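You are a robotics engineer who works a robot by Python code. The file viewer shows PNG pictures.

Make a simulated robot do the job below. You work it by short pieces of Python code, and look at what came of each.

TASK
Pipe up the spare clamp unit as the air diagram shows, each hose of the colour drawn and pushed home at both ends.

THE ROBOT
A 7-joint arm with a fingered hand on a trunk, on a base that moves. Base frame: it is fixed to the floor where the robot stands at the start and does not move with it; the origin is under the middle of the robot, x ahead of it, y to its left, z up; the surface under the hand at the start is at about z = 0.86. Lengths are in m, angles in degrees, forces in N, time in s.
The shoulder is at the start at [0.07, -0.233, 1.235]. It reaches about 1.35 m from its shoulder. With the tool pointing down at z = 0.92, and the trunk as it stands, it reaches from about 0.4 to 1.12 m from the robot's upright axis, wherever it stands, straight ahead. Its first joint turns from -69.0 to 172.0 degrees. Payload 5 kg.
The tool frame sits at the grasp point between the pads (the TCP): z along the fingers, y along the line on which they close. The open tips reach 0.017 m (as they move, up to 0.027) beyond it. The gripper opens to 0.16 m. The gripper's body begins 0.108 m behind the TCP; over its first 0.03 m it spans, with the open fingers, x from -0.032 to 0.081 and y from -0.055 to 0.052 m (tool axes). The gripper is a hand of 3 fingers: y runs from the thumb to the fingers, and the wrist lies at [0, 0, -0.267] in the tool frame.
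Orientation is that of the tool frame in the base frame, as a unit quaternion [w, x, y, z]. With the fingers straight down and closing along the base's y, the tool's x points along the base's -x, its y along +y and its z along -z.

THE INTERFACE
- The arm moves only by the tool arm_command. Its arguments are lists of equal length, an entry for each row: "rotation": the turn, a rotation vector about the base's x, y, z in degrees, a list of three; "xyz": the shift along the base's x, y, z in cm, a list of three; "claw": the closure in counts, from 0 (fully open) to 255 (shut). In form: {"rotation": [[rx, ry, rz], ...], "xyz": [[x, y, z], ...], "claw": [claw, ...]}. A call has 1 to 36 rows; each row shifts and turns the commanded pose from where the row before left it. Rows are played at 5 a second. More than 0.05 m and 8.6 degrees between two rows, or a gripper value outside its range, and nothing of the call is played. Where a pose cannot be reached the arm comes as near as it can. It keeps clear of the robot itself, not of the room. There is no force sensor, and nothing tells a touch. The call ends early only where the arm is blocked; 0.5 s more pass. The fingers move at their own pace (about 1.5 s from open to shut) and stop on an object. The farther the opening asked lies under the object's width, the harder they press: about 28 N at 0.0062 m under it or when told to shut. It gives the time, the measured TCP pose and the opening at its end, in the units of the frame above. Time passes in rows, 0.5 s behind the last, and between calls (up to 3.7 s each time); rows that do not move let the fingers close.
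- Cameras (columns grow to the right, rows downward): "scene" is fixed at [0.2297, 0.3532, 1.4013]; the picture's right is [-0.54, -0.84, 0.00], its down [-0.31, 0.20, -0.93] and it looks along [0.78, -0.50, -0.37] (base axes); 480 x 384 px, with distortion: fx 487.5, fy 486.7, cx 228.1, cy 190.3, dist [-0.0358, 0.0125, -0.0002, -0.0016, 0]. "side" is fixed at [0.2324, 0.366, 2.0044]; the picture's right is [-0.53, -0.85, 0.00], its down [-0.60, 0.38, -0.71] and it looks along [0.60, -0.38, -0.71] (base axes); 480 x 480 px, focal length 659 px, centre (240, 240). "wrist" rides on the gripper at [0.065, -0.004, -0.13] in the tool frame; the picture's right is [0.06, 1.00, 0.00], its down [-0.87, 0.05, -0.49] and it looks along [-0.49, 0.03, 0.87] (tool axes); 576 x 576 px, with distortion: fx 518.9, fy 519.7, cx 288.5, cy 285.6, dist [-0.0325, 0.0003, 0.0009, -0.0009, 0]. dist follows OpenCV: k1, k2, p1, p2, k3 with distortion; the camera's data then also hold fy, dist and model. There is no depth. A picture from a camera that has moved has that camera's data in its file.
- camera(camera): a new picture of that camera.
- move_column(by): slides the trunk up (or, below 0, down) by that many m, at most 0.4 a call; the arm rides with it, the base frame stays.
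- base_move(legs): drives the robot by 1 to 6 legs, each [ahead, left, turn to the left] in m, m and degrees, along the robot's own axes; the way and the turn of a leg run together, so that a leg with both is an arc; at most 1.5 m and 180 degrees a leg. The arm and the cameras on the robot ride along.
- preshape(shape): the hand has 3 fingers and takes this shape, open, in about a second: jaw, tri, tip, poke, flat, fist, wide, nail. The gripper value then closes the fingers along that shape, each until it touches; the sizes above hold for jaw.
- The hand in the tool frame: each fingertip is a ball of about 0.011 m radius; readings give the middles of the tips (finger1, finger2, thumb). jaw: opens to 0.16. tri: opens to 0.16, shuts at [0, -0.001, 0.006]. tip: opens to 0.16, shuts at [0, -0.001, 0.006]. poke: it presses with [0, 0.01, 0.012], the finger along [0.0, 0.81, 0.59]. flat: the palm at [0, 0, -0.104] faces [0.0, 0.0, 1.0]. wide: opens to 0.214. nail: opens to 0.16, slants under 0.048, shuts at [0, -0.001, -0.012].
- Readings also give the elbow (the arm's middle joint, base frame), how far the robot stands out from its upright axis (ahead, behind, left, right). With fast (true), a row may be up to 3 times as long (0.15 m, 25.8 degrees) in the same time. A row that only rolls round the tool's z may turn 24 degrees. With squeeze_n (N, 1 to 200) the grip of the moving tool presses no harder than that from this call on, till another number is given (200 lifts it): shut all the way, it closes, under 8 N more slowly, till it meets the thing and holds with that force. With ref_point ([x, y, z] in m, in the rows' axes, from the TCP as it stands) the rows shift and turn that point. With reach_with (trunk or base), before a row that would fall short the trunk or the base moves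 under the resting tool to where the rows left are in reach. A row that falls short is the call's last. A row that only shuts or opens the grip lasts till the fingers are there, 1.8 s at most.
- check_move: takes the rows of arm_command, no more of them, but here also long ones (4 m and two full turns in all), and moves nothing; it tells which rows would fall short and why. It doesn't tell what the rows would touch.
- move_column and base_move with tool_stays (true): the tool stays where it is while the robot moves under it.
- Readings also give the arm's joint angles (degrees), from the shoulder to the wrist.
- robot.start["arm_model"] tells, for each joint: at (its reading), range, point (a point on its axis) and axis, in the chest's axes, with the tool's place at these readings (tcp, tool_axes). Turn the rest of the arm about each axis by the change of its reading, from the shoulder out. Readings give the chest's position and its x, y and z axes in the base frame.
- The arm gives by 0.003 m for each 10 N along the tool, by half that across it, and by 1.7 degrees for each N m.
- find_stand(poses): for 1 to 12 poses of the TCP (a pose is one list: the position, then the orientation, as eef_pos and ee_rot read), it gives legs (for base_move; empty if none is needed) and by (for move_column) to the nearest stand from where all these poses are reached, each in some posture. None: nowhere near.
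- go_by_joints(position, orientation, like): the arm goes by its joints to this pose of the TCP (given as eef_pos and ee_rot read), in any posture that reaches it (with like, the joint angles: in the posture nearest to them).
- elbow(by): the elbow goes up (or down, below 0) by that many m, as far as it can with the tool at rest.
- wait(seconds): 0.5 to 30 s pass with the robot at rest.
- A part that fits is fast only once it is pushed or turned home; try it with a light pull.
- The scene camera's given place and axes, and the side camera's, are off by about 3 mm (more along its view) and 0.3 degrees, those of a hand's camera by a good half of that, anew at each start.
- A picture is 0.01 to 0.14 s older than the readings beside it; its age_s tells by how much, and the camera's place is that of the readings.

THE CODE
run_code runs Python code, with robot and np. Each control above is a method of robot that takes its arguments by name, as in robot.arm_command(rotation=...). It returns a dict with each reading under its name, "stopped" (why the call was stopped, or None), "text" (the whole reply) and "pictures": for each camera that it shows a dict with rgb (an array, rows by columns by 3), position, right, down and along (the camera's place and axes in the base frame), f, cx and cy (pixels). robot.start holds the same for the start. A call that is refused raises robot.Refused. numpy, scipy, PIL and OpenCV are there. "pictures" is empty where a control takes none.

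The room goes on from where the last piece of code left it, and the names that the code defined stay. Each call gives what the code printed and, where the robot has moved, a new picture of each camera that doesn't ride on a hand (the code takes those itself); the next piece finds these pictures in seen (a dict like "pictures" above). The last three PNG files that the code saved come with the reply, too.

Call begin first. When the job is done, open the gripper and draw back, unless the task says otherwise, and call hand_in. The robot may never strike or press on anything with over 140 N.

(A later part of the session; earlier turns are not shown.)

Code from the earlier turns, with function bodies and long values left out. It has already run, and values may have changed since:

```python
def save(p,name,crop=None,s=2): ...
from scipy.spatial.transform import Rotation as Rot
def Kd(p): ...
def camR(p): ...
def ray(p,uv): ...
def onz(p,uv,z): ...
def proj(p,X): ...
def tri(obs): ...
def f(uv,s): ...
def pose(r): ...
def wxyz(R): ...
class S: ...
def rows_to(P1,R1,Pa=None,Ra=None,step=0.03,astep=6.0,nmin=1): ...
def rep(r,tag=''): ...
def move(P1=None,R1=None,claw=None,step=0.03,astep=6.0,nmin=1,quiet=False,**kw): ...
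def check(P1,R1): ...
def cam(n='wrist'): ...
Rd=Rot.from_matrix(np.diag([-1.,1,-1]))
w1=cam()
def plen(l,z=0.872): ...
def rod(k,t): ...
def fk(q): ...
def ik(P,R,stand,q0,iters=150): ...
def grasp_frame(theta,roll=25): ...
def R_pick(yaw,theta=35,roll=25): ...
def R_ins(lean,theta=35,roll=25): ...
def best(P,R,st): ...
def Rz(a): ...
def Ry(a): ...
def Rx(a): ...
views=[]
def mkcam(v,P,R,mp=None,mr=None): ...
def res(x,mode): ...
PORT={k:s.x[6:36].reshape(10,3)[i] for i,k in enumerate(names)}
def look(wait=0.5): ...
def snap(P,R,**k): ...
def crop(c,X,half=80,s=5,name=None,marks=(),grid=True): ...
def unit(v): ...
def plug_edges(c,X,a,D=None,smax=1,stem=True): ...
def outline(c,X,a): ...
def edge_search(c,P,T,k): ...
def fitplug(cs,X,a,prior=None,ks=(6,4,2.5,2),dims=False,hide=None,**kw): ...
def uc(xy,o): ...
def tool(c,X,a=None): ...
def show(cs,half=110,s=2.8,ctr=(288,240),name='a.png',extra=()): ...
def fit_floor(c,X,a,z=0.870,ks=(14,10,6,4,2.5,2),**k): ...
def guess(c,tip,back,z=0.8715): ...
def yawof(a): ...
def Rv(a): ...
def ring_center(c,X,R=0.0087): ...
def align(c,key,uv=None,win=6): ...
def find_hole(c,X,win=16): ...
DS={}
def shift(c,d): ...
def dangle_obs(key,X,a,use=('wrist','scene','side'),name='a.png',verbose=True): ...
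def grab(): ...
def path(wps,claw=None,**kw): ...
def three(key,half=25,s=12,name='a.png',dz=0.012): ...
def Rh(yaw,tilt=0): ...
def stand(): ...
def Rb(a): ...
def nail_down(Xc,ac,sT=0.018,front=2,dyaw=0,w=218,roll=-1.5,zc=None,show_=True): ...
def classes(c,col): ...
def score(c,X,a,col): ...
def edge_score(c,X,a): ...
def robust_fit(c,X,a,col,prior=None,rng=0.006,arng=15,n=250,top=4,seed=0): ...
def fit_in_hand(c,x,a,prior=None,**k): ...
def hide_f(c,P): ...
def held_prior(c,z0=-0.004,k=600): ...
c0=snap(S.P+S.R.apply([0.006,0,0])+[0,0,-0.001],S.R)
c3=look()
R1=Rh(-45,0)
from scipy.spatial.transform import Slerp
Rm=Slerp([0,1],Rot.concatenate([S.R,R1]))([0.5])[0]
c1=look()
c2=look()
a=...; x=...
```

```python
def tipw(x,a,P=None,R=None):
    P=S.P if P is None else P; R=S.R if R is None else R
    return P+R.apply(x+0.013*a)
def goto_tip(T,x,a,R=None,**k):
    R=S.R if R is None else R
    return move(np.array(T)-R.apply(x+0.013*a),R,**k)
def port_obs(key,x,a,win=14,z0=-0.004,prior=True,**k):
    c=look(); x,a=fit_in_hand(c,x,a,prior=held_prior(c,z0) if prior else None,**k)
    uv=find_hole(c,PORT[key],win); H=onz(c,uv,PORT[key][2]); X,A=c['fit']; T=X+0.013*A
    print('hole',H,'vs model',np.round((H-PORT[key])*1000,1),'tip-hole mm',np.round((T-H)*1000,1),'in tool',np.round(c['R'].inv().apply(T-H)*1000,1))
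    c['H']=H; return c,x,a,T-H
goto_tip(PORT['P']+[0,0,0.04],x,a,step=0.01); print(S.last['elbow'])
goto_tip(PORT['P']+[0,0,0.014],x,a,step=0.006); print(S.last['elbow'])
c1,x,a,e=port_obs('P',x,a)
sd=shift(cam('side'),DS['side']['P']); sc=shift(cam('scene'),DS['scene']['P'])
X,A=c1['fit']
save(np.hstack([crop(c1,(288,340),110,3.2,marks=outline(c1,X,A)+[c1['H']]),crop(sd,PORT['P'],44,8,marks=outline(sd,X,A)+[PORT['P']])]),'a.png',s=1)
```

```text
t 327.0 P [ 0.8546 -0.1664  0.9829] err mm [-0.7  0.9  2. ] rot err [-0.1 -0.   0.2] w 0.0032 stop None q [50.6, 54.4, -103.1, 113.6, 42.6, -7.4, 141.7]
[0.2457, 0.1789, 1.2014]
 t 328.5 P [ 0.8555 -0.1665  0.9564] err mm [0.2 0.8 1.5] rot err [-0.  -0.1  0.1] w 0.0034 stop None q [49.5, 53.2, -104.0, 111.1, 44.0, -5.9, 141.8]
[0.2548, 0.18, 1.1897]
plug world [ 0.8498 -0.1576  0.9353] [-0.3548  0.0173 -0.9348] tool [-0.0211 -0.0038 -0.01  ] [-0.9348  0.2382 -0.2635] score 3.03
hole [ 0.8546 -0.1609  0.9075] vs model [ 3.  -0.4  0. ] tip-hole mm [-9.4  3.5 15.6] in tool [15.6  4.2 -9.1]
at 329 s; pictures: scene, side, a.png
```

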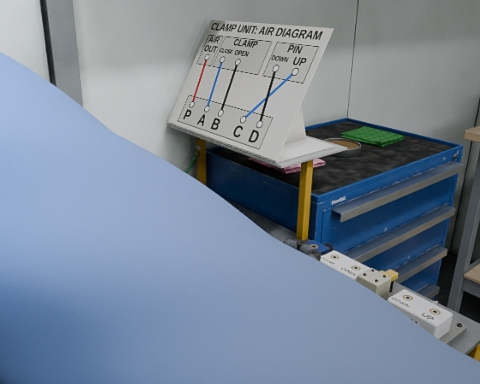

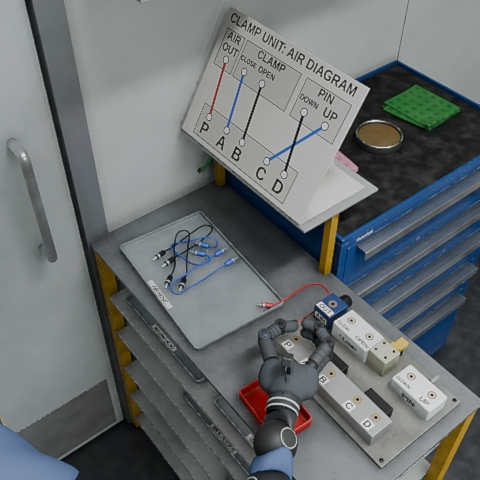

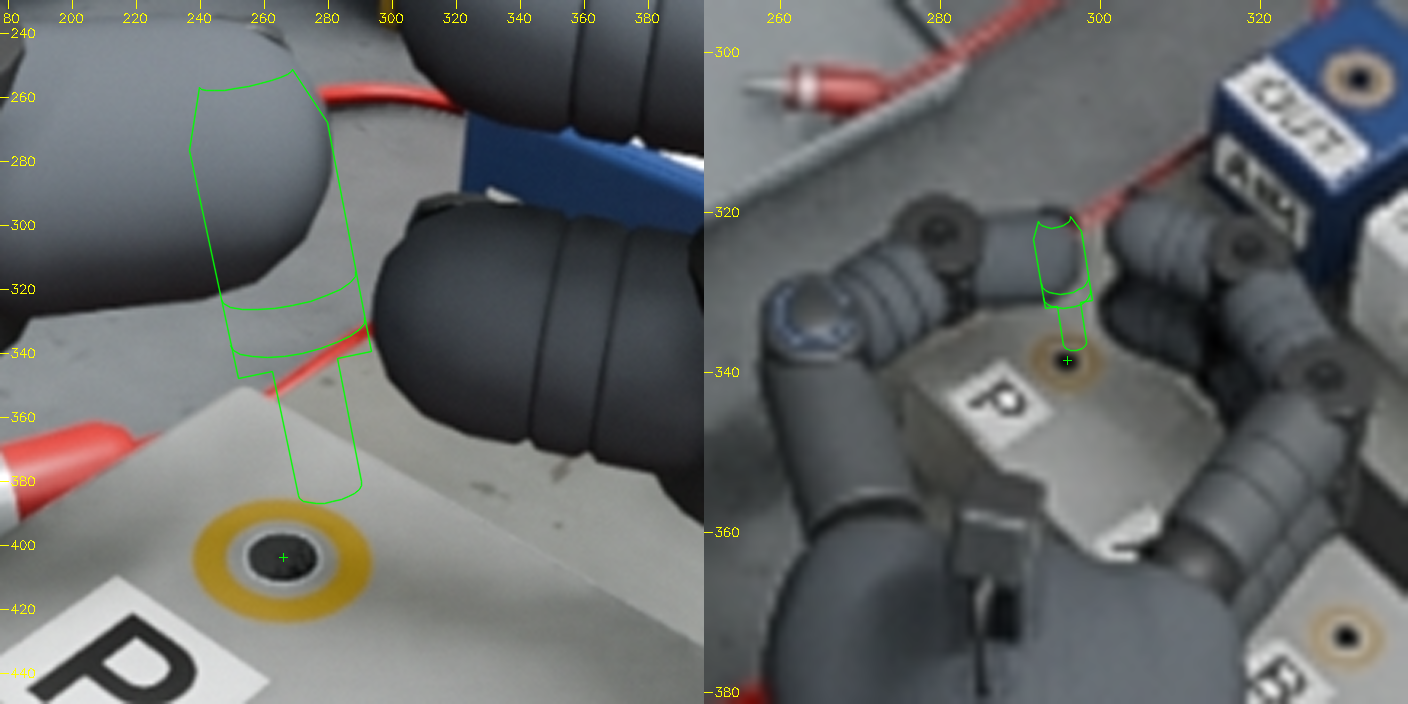

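```python
move(S.P+[0,0.03,0.07],claw=215)
move([0.90,-0.12,1.03],Rz(-100)*Rd,astep=7); print(S.last['elbow'])
move([0.92,-0.13,1.0],claw=100)
v=look(); save(v,'a.png',s=2)
```

```text
t 330.0 P [ 0.8539 -0.1372  1.0254] err mm [-1.4  0.1  0.5] rot err [ 0.   0.1 -0. ] w 0.0231 stop None q [51.3, 57.4, -102.7, 120.7, 41.9, -10.8, 139.0]
 t 334.8 P [ 0.8968 -0.1196  1.0302] err mm [-3.2  0.4  0.2] rot err [ 0.1 -0.1 -0.2] w 0.0231 stop None q [109.6, 21.3, -122.7, 109.7, -60.4, 8.9, 101.1]
[0.5281, -0.0343, 1.5949]
 t 335.7 P [ 0.9187 -0.1305  1.0002] err mm [-1.3 -0.5  0.2] rot err [ 0.2  0.1 -0.2] w 0.1047 stop None q [107.1, 18.5, -123.3, 106.3, -59.3, 8.0, 100.8]
at 336 s; pictures: scene, side, a.png
```

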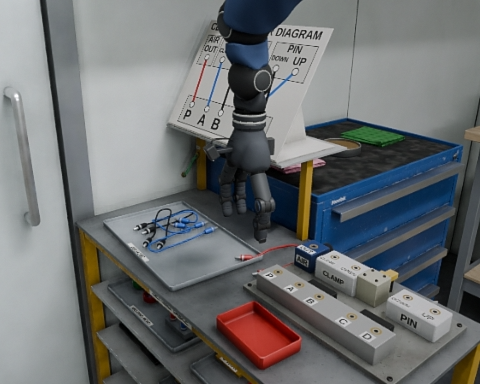

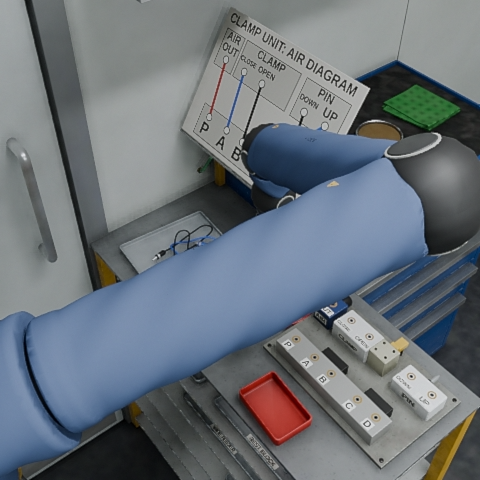

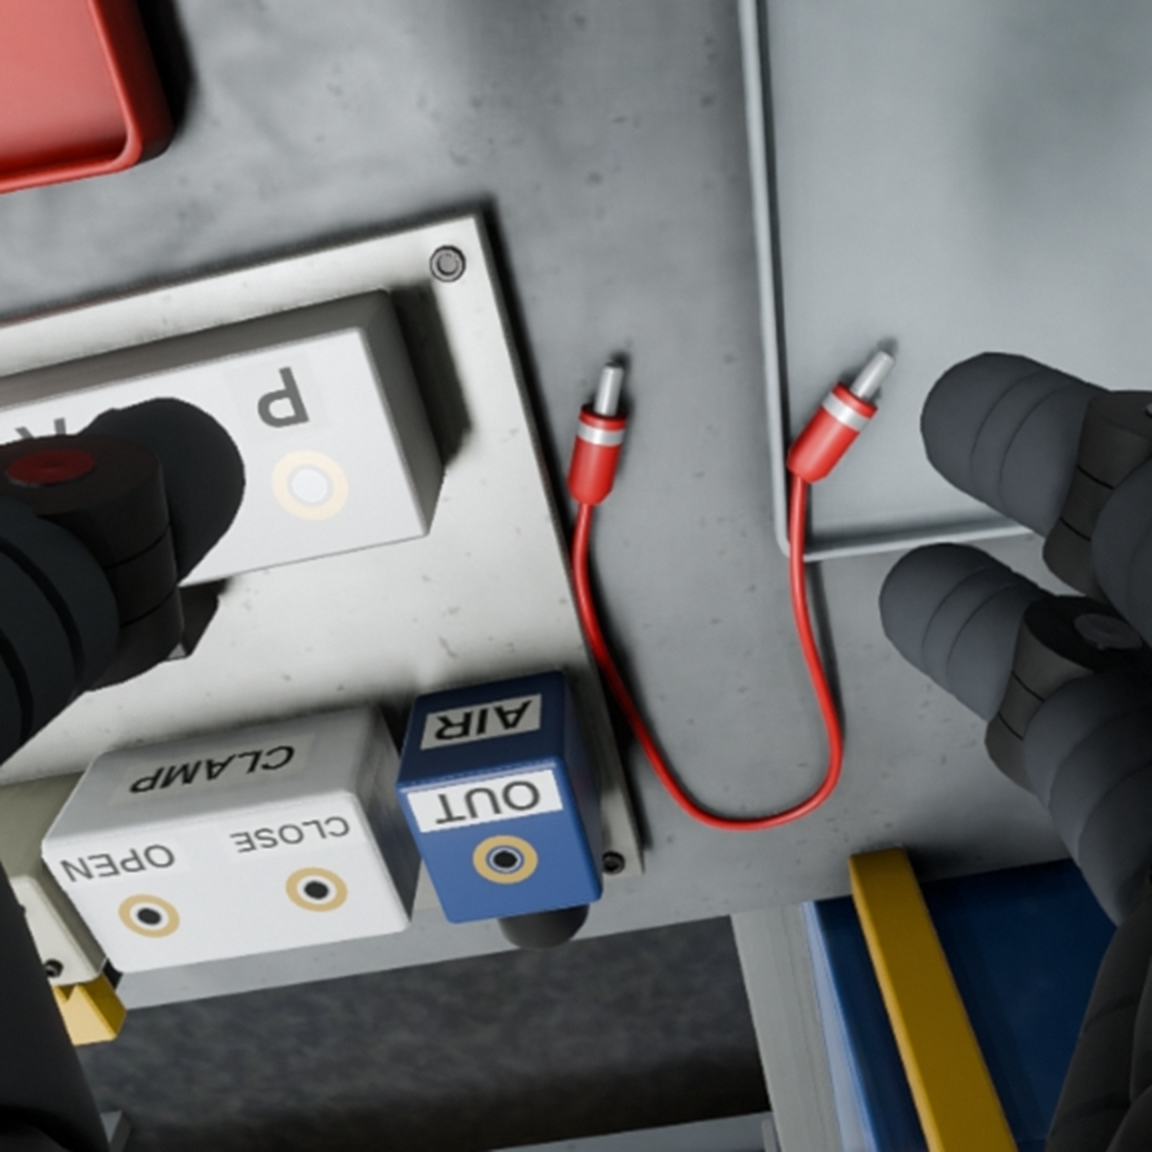

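```python
def fit_px(c,tip,back,z=0.8715,col=None,prior=None,**k):
    X,a=guess(c,tip,back,z); X,a=robust_fit(c,X,a,col or S.col,prior=prior,rng=k.pop('rng',0.003),**k); print('plug',X,a,'yaw',round(yawof(a),1),'score',round(robust_fit.s,2)); return X,a
pb=fit_px(v,(886/2,356/2),(800/2,478/2),0.875); fb=v['fit']
pa=fit_px(v,(613/2,366/2),(587/2,502/2),0.870)
crop(v,(370,220),110,4,'a.png',marks=outline(v,*pa)+outline(v,*pb))
for uv in [(783,552),(750,100),(1020,533)]: print('rim',onz(v,f(uv,2),0.877))
for uv in [(478,214),(640,872)]: print('plate',onz(v,f(uv,2),0.872))
for uv in [(360,328),(425,535)]: print('manifold',onz(v,f(uv,2),0.9075))
print(tri([(v,f((783,555),2)),(w1,f((252,462),2)),(views[2],(1440-1152,402))]))
print(tri([(v,f((478,214),2)),(w1,f((490,309),2)),(views[3],(1063-576,686-576))]))
```

```text
plug [ 0.9881 -0.1642  0.8756] [ 0.6323  0.7727 -0.0569] yaw 50.7 score 5.49
plug [ 0.9221 -0.1651  0.8649] [ 0.3005  0.9532 -0.0329] yaw 72.5 score 5.6
rim [ 0.9674 -0.2074  0.877 ]
rim [ 0.9627 -0.0908  0.877 ]
rim [ 1.0328 -0.2091  0.877 ]
plate [ 0.8974 -0.1091  0.872 ]
plate [ 0.9171 -0.3291  0.872 ]
manifold [ 0.8719 -0.1237  0.9075]
manifold [ 0.8765 -0.1754  0.9075]
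(array([ 0.9689, -0.2118,  0.8689]), [[0.4, -1.8], [-1.3, -1.0], [0.2, 1.1]])
(array([ 0.8972, -0.1099,  0.869 ]), [[0.4, 0.5], [-0.6, -0.1], [0.7, -1.4]])
at 336 s; pictures: a.png
```

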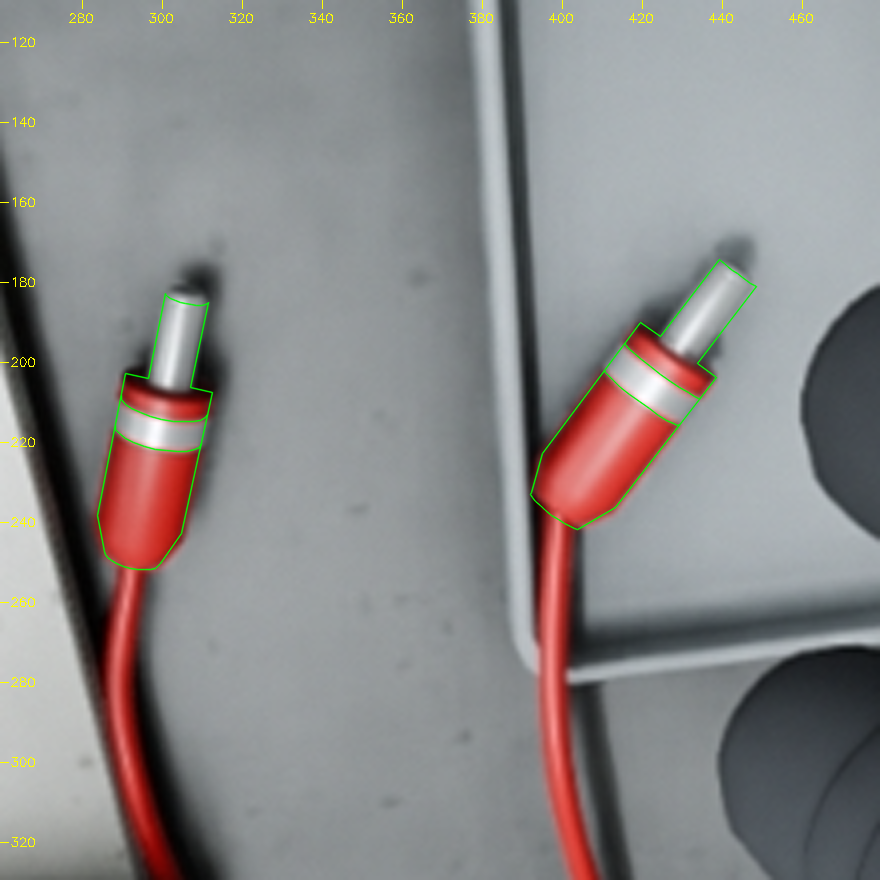

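```python
move([0.91,-0.12,1.0],Rz(0)*Rd); robot.preshape(shape='jaw'); move(claw=170); tp=np.array(S.last['fingertips']); print(tp)
Rp=Rz(10)*Rd*Rx(-8); th=tp[2]*[0,1,1]
def thumb_to(T,**k): return move(np.array(T)-Rp.apply(th),Rp,**k)
print(Rp.apply(tp-th))
thumb_to([0.923,-0.214,0.93]); thumb_to([0.923,-0.214,0.885],step=0.01); c1=look()
thumb_to([0.923,-0.214,0.8745],step=0.005); c2=look()
thumb_to([0.919,-0.17,0.8745],step=0.005); c3=look()
save(np.hstack([c['rgb'] for c in (c1,c2,c3)]),'a.png',s=1.1)
```

```text
t 340.1 P [ 0.9079 -0.1194  0.9999] err mm [-2.1  0.6 -0.1] rot err [0.2 0.1 0. ] w 0.0963 stop None q [110.5, 17.4, -128.4, 108.7, -54.2, 8.7, 2.7]
 t 343.5 P [ 0.9088 -0.1208  0.9981] err mm [-1.2 -0.8 -1.9] rot err [ 0.2  0.  -0.2] w 0.0521 stop None q [110.4, 17.5, -128.4, 108.5, -54.2, 8.9, 2.7]
[[ 0.0144  0.0345  0.0052]
 [-0.015   0.0356  0.0057]
 [-0.0003 -0.039   0.0049]]
[[-0.0268  0.0692  0.0099]
 [ 0.0019  0.0755  0.0096]
 [ 0.0003  0.0001  0.    ]]
 t 344.6 P [ 0.9141 -0.1757  0.9401] err mm [-2.3  0.9 -0.2] rot err [ 0.3  0.  -0.3] w 0.0526 stop None q [101.7, 15.0, -126.1, 91.9, -59.4, 17.8, -18.8]
 t 346.0 P [ 0.9143 -0.1752  0.8954] err mm [-2.1  1.4  0.1] rot err [ 0.2  0.  -0.5] w 0.0526 stop None q [98.3, 14.2, -127.0, 89.8, -58.0, 15.5, -19.5]
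 t 347.6 P [ 0.9154 -0.1761  0.8853] err mm [-1.   0.5  0.5] rot err [ 0.2  0.  -0.3] w 0.0526 stop None q [97.5, 13.9, -127.1, 89.1, -57.7, 15.1, -19.8]
 t 350.1 P [ 0.9114 -0.1319  0.8848] err mm [-1.   0.7  0. ] rot err [ 0.1 -0.1 -0.5] w 0.0527 stop None q [97.3, 15.7, -126.7, 95.4, -57.2, 11.3, -15.9]
at 351 s; pictures: scene, side, a.png
```

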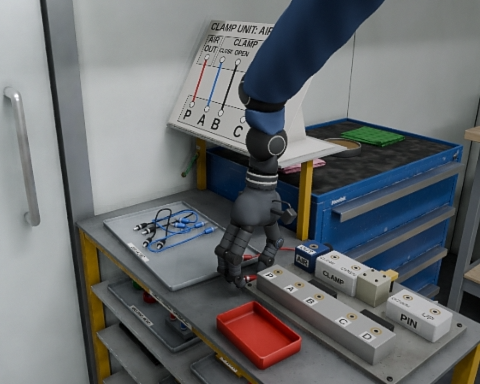

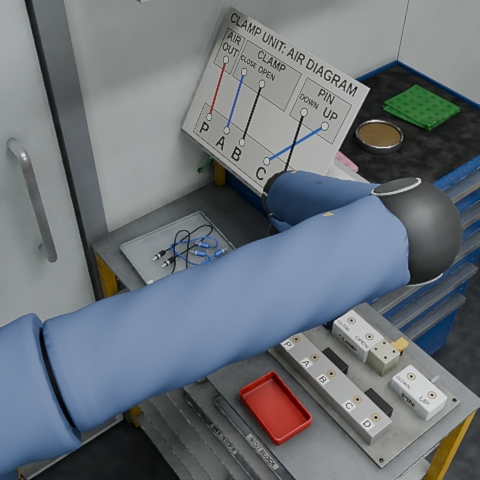

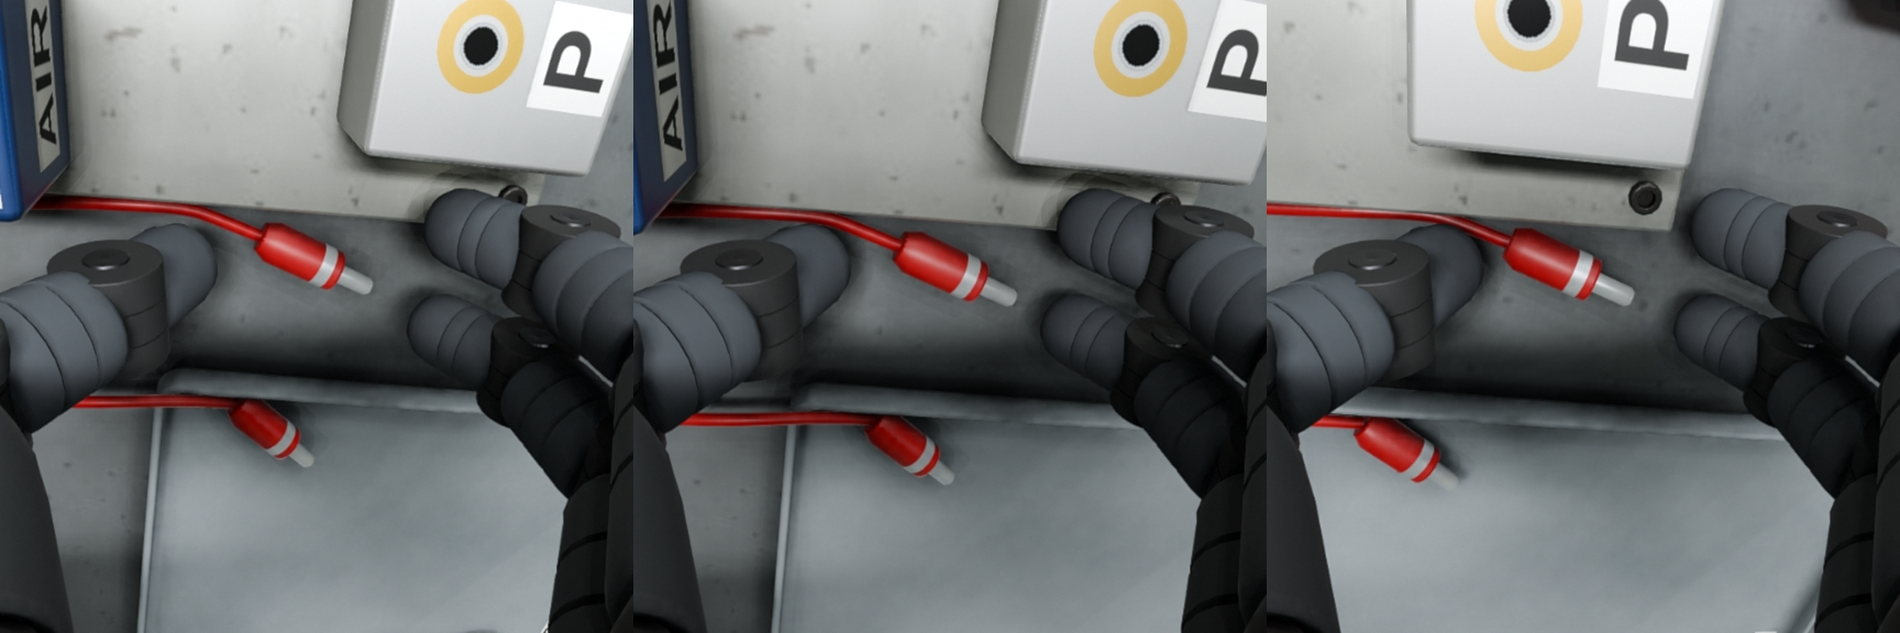

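```python
thumb_to([0.915,-0.135,0.8745],step=0.005); c1=look()
thumb_to([0.911,-0.10,0.8745],step=0.005); c2=look()
move(S.P+[0,0,0.03],step=0.01); move([0.90,-0.07,0.96]); robot.preshape(shape='nail'); S.claw=0; c3=look()
save(np.hstack([c['rgb'] for c in (c1,c2,c3)]),'a.png',s=1.1)
```

```text
t 352.6 P [ 0.9078 -0.0987  0.8862] err mm [-0.6 -1.1  1.4] rot err [ 0.1  0.  -0.3] w 0.0527 stop None q [97.3, 16.9, -126.0, 100.4, -57.5, 8.6, -13.0]
 t 355.3 P [ 0.9034 -0.0607  0.8846] err mm [-1.   1.9 -0.2] rot err [ 0.2  0.  -0.3] w 0.0527 stop None q [97.9, 17.7, -126.1, 105.5, -57.0, 6.5, -9.5]
 t 357.4 P [ 0.9032 -0.0605  0.915 ] err mm [-1.2  2.1  0.2] rot err [ 0.2  0.  -0.3] w 0.0527 stop None q [100.0, 18.5, -124.8, 107.2, -58.5, 7.9, -8.7]
 t 358.3 P [ 0.8971 -0.0691  0.9609] err mm [-2.9  0.9  0.9] rot err [ 0.1 -0.1 -0.5] w 0.0527 stop None q [103.6, 19.8, -123.6, 108.7, -60.1, 11.0, -8.5]
at 360 s; pictures: scene, side, a.png
```

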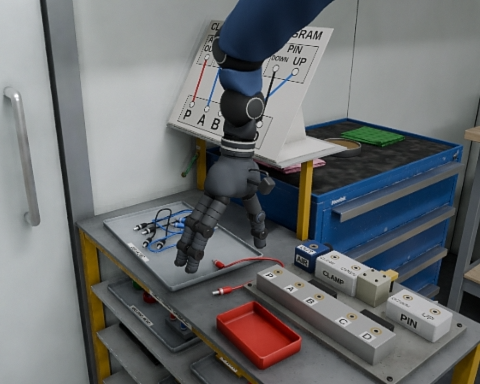

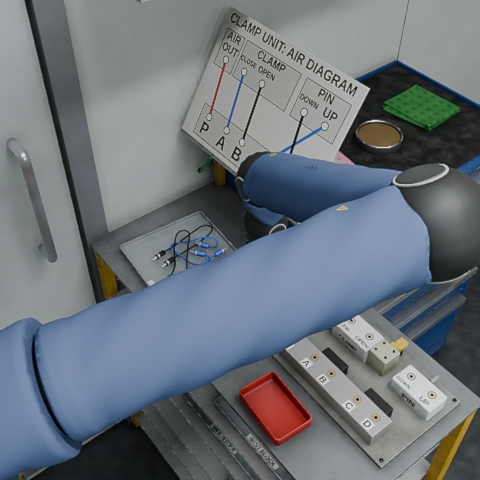

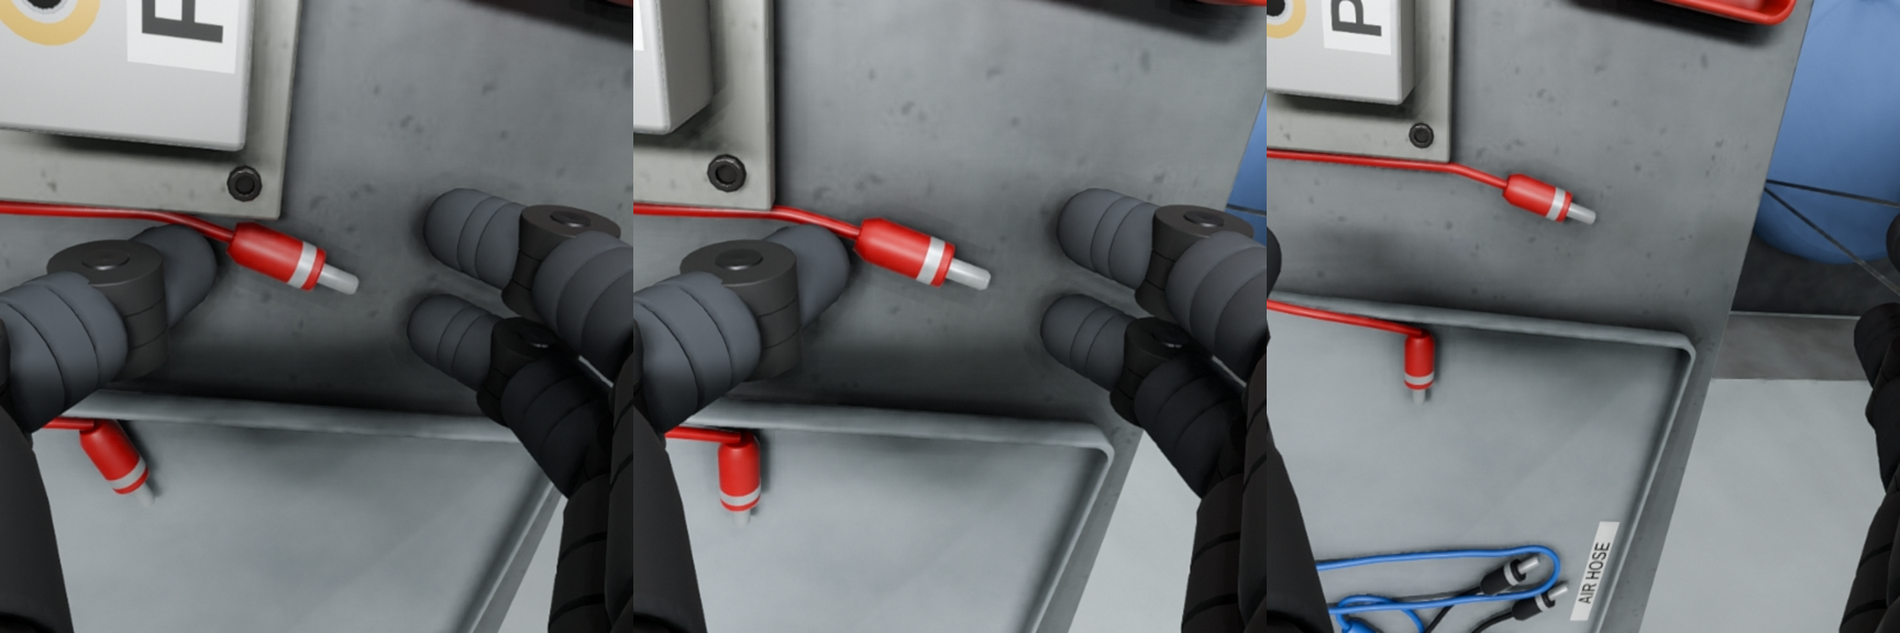

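```python
Xc,ac=fit_px(c3,((1595-1267)/1.1,216/1.1),((1507-1267)/1.1,185/1.1),0.866,prior=lambda X,a:[(X[2]-0.866)*500,a[2]*10])
for uv in [((1812-1267)/1.1,2/1.1),((1733-1267)/1.1,300/1.1)]: print('edge',onz(c3,uv,0.86))
def nail_down(Xc,ac,sT=0.0125,front=1,dyaw=0,w=218,roll=-1.5,zf=None,psi=None,press=0.001):
    ah=unit([ac[0],ac[1],0]); R=Rz(yawof(ah)+dyaw-(0 if front==2 else 180))*Rd*Rx(roll)
    G=Xc-sT*ah; zf=Xc[2]-0.006 if zf is None else zf
    if S.claw!=w: move(claw=w,quiet=True); robot.wait(seconds=1)
    move([G[0],G[1],max(zf+0.04,min(S.P[2],zf+0.08))],R,quiet=True)
    c=snap([G[0],G[1],zf+0.016],R,step=0.012,quiet=True)
    x,a=fit_in_hand(c,*tool(c,Xc,ac),rng=0.004,arng=8,prior=lambda X,a:[(X[2]-Xc[2])*500,(a[2]-ac[2])*10])
    g=x-sT*a; d=S.R.apply([g[0],g[1]+0.001,0]); d[2]=0; print('corr',d)
    if np.linalg.norm(d)>0.008: show([c],ctr=(288,280)); raise RuntimeError('large correction')
    P=S.P+d; P[2]=zf-press
    move([P[0],P[1],S.P[2]],quiet=True); c0=snap(P,R,step=0.006)
    x,a=fit_in_hand(c0,x-R.inv().apply(P-c['Pc']),a,rng=0.003,arng=6)
    return c0,x,a
c0,x,a=nail_down(Xc,ac,zf=0.861)
show([c0],ctr=(288,270),half=200,s=2)
```

```text
plug [ 0.9082 -0.0615  0.8666] [ 0.1974  0.98   -0.0246] yaw 78.6 score 5.76
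edge [0.8134 0.0146 0.86  ]
edge [0.9408 0.0293 0.86  ]
plug world [ 0.9084 -0.0596  0.8669] [ 0.1911  0.9815 -0.014 ] tool [0.0147 0.0009 0.0106] [ 0.9999 -0.0099  0.0138] score 5.51
corr [0.0024 0.0017 0.    ]
 t 371.4 P [ 0.9066 -0.071   0.8619] err mm [-1.5  1.   1.9] rot err [-0.  -0.3 -0.3] w 0.0228 stop None q [90.3, 23.1, -116.7, 108.3, -63.0, -8.4, 100.1]
plug world [ 0.9086 -0.0585  0.8682] [0.1876 0.9822 0.0092] tool [ 0.0132 -0.0011 -0.0072] [ 0.9999 -0.0122 -0.0089] score 5.52
at 372 s; pictures: scene, side, a.png
```

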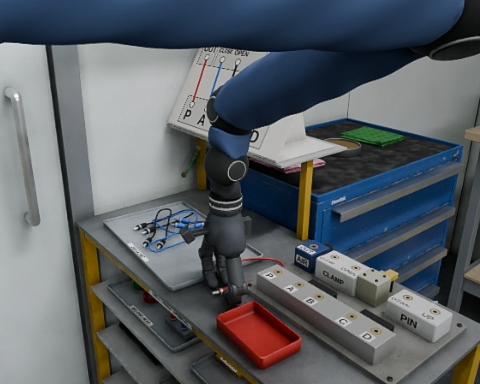

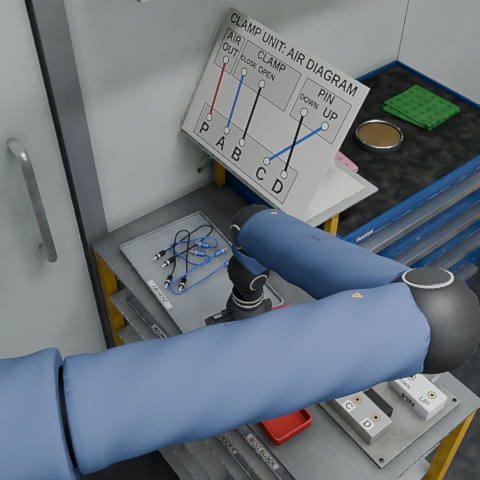

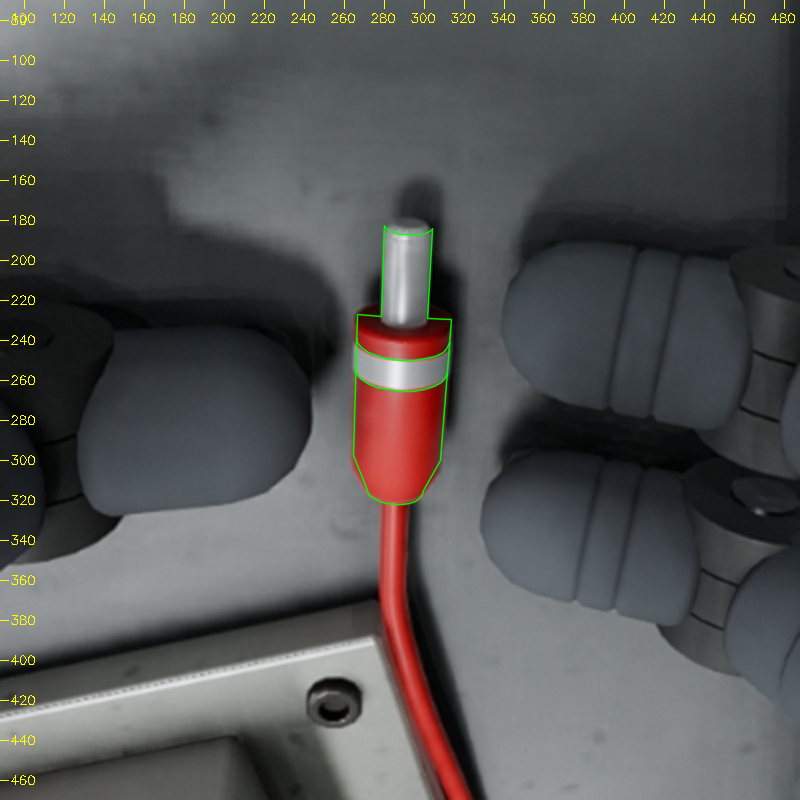

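```python
move(claw=255,squeeze_n=6); c1=look(); print(c1['tips'],c1['w'])
move(S.P+[0,0,0.016],step=0.006)
move([0.90,0.083,0.875],Rz(-85)*Rd,step=0.01); c2=look(); print(c2['w'])
s1=cam('scene')
save(np.hstack([c1['rgb'],c2['rgb']]),'a.png',s=1.3); save(s1,'b.png',crop=(110,200,290,350),s=5)
```

```text
t 373.2 P [ 0.9068 -0.0709  0.8616] err mm [-1.3  1.1  1.6] rot err [-0.  -0.3 -0.3] w 0.0065 stop None q [90.3, 23.1, -116.7, 108.3, -63.0, -8.4, 100.1]
[[ 0.0149  0.0122 -0.0119]
 [-0.0156  0.0119 -0.0121]
 [-0.0002 -0.0167 -0.0136]] 0.0055
 t 375.0 P [ 0.9073 -0.0708  0.8758] err mm [-0.8  1.2 -0.2] rot err [-0.  -0.3 -0.3] w 0.0047 stop None q [90.6, 23.3, -116.3, 108.7, -63.5, -8.2, 100.4]
 t 378.7 P [0.896  0.0854 0.8747] err mm [-4.   2.4 -0.3] rot err [ 0.2 -0.5 -0.4] w 0.0051 stop None q [90.7, 20.7, -119.1, 126.1, -65.4, -16.0, 102.4]
0.0051
at 379 s; pictures: scene, side, a.png, b.png
```

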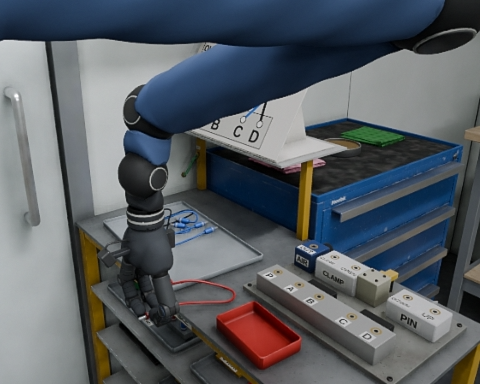

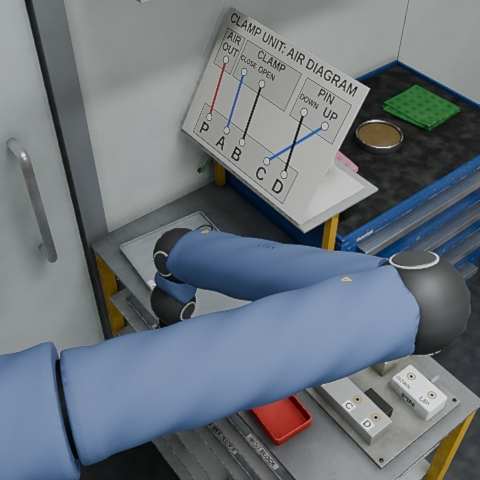

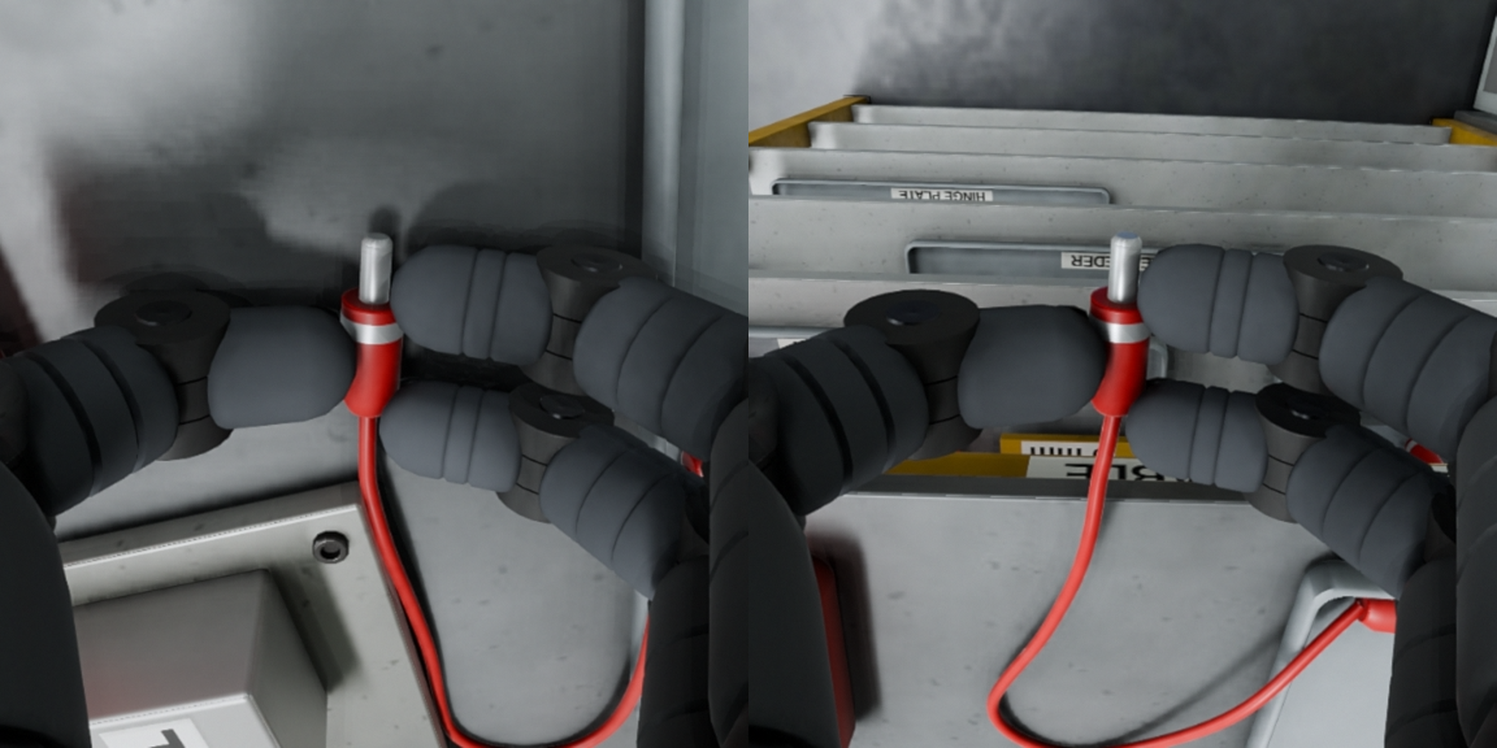

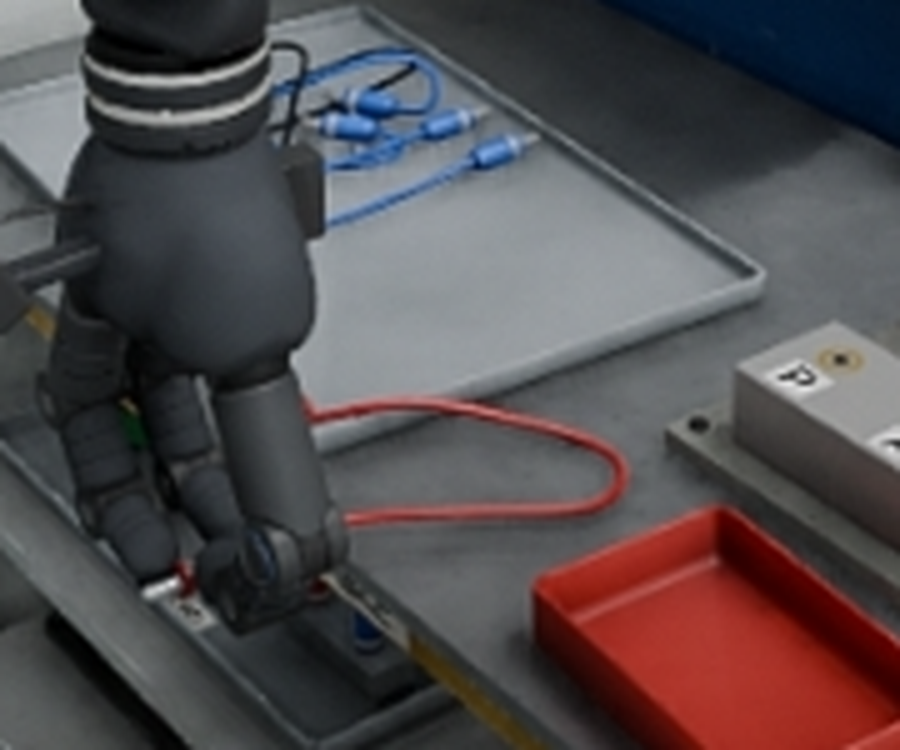

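```python
path([([0.91,0.0,0.93],None,0.012),([0.95,-0.03,1.05],None,0.012),([0.95,-0.03,1.24],None,0.015)])
Ra=Rz(-150)*Rd
move([0.85,-0.10,1.26],Ra,step=0.012,astep=5)
move([0.68,-0.13,1.25],Ra,step=0.012); robot.wait(seconds=1)
s1=cam('scene'); s2=cam('side'); c=look()
save(np.hstack([s1['rgb'][0:384,200:480],s2['rgb'][96:480,200:480],c['rgb'][96:480,96:480]]),'a.png',s=2)
```

```text
t 387.0 P [ 0.9478 -0.0283  1.2388] err mm [-2.2  1.7 -1.2] rot err [ 0.3 -0.3 -0.4] w 0.0044 stop None q [122.7, 20.8, -108.0, 118.9, -70.0, 24.0, 98.2]
 t 390.4 P [ 0.8482 -0.0996  1.2601] err mm [-1.8  0.4  0.1] rot err [-0.1 -0.1 -0.6] w 0.0048 stop None q [127.1, 28.9, -115.6, 115.5, -70.3, 25.8, 149.7]
 t 394.0 P [ 0.6781 -0.1277  1.2495] err mm [-1.9  2.3 -0.5] rot err [-0.1 -0.1 -0.5] w 0.0048 stop None q [130.5, 43.1, -123.4, 115.6, -74.0, 23.5, 133.1]
at 396 s; pictures: scene, side, a.png
```

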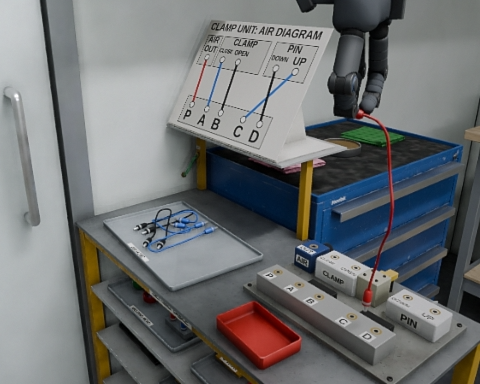

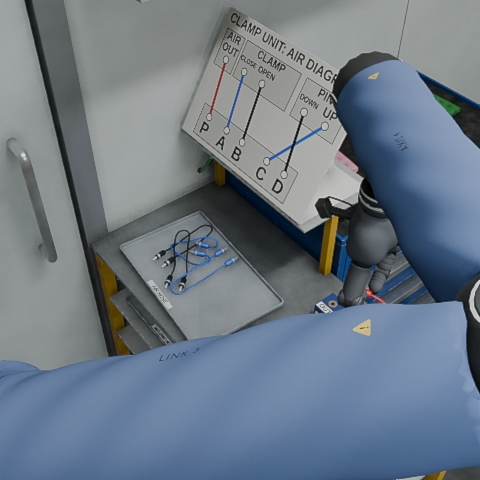

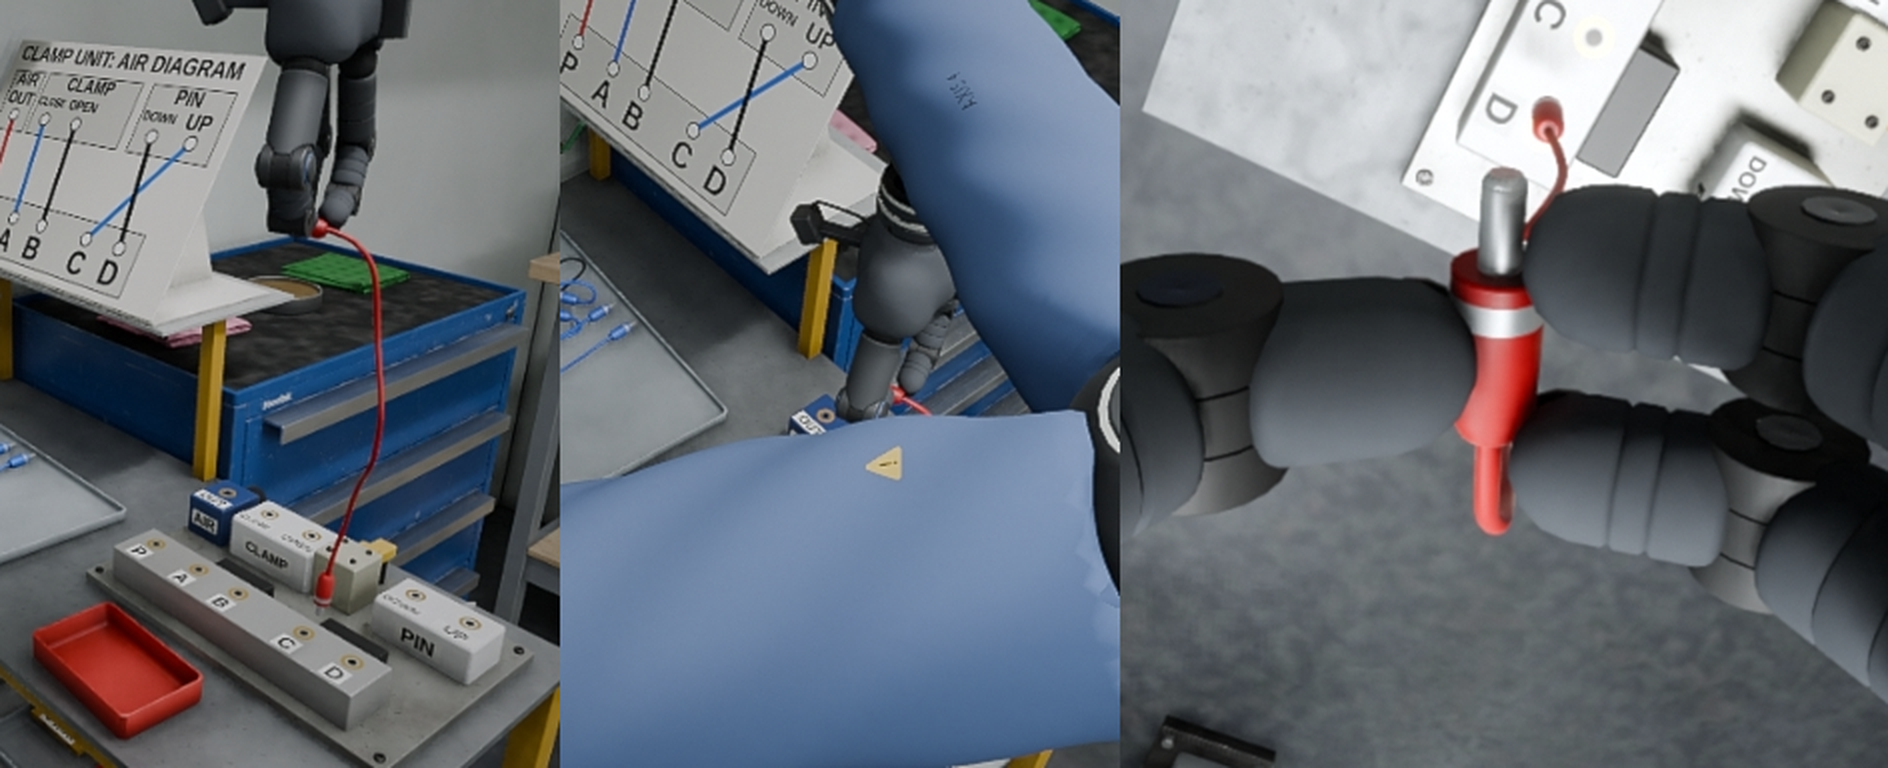

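```python
X,e=tri([(s1,(200+325/2,590/2)),(c,(96+(1548-1120)/2,96+122/2))]);print(X,e)
d=np.array([0.612,-0.168])-X[:2]
P1=S.P+[d[0],d[1],0]
Rb_=Rz(-162)*Rd
path([(P1,None,0.01),(P1+[0.02,0,-0.05],None,0.008),([0.78,-0.14,1.13],None,0.012),([0.87,-0.14,1.04],Rb_,0.012),([0.915,-0.14,0.96],None,0.01),([0.922,-0.14,0.918],None,0.008)])
c=look(); s1=cam('scene')
save(c,'a.png',s=1.5); save(s1,'b.png',crop=(200,200,420,380),s=5)
```

```text
[ 0.6497 -0.1671  0.971 ] [[1.8, -0.3], [-0.9, -3.4]]
 t 408.0 P [ 0.9202 -0.1377  0.9162] err mm [-1.8  2.3 -1.8] rot err [-0.1 -0.2 -0.4] w 0.0051 stop None q [97.0, 19.2, -120.0, 101.4, -61.4, 0.9, 158.5]
at 409 s; pictures: scene, side, a.png, b.png
```

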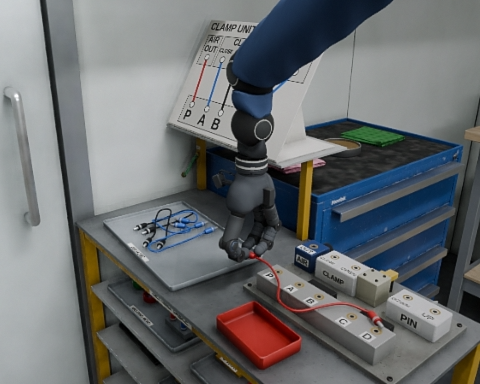

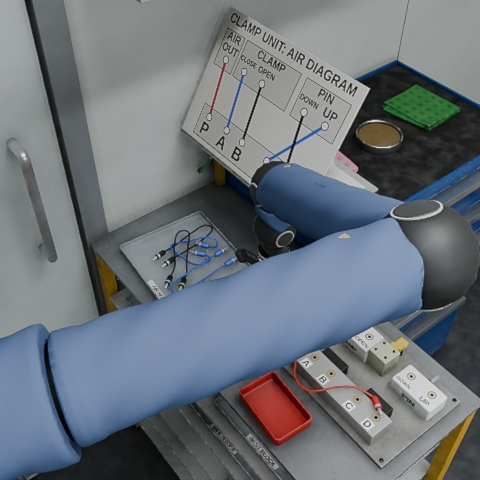

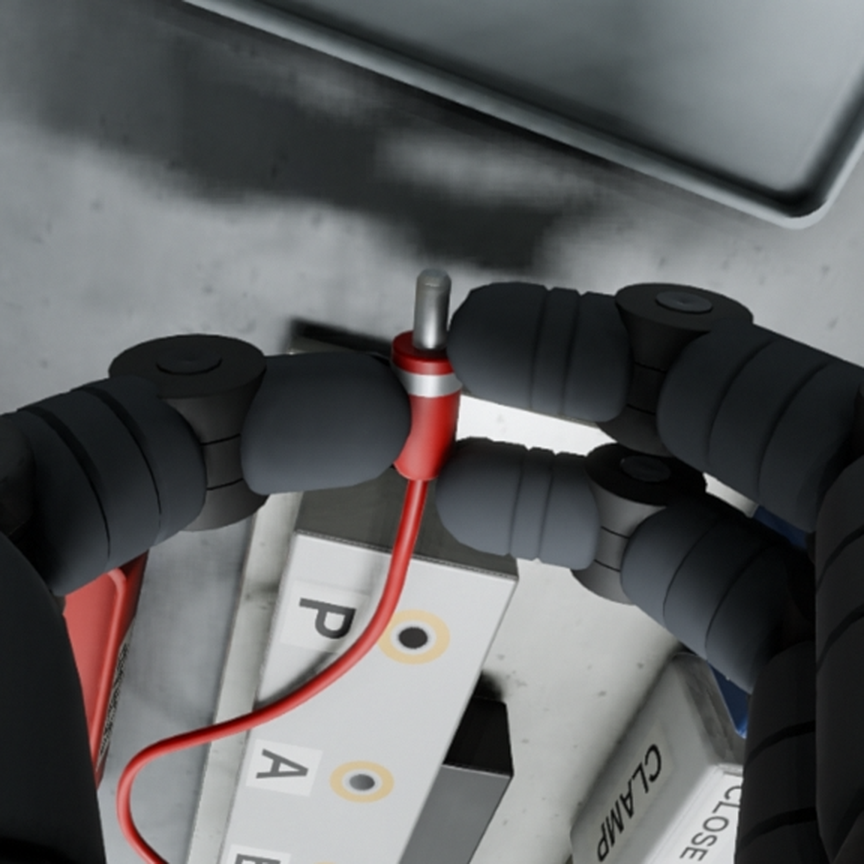

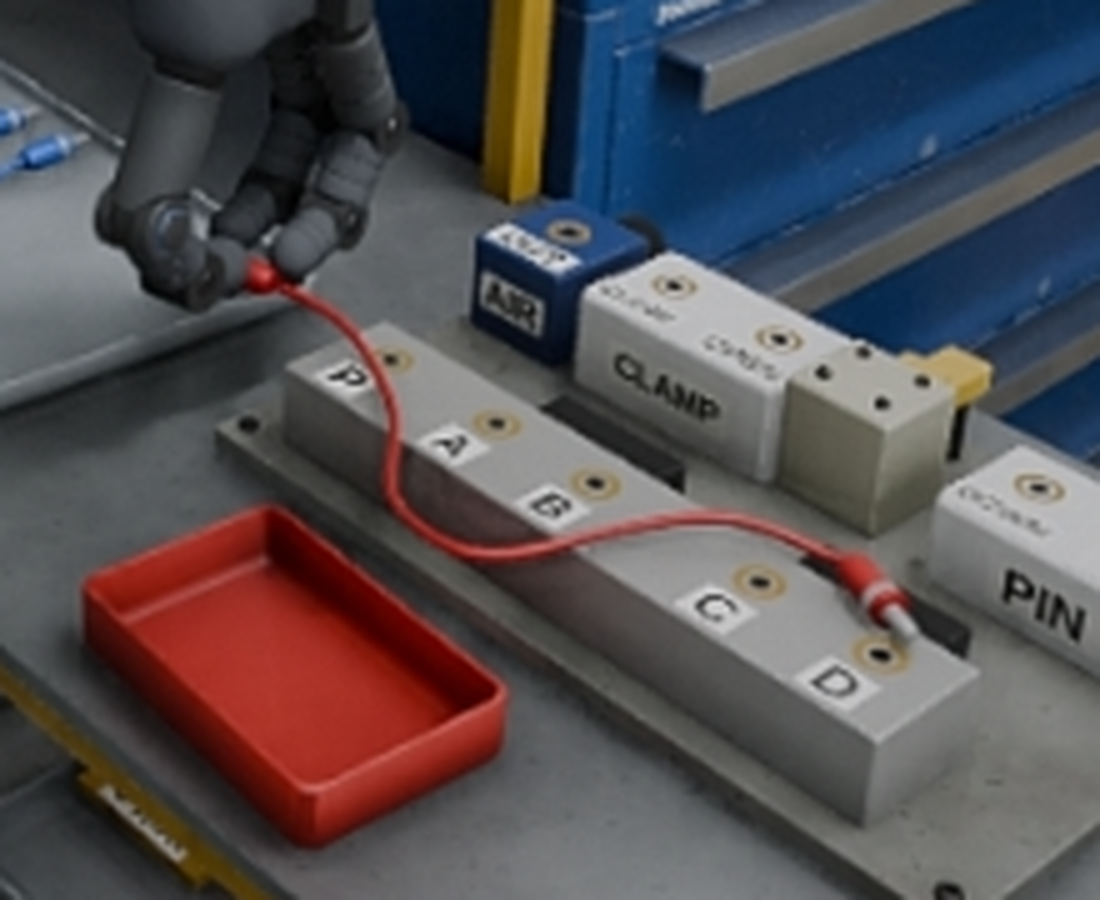

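```python
move(S.P+[0,0,-0.008],step=0.005); move(claw=190); c1=look(1.0)
move(S.P+[0.01,0,0.04],step=0.01); c2=look(); s1=cam('scene')
save(np.hstack([c1['rgb'],c2['rgb']]),'a.png',s=1.5); save(s1,'b.png',crop=(200,200,420,380),s=5)
```

```text
t 409.3 P [ 0.9211 -0.139   0.9088] err mm [-0.9  1.  -1.2] rot err [-0.1 -0.2 -0.4] w 0.0051 stop None q [96.3, 19.1, -120.1, 100.9, -61.1, 0.5, 158.1]
 t 410.8 P [ 0.9211 -0.139   0.909 ] err mm [-0.9  1.  -1. ] rot err [-0.1 -0.2 -0.4] w 0.0393 stop None q [96.3, 19.1, -120.1, 100.9, -61.1, 0.5, 158.1]
 t 413.4 P [ 0.9294 -0.1397  0.9483] err mm [-2.6  0.3 -1.7] rot err [-0.2 -0.3 -0.4] w 0.0397 stop None q [99.6, 18.9, -118.8, 102.3, -62.8, 3.2, 159.8]
at 414 s; pictures: scene, side, a.png, b.png
```

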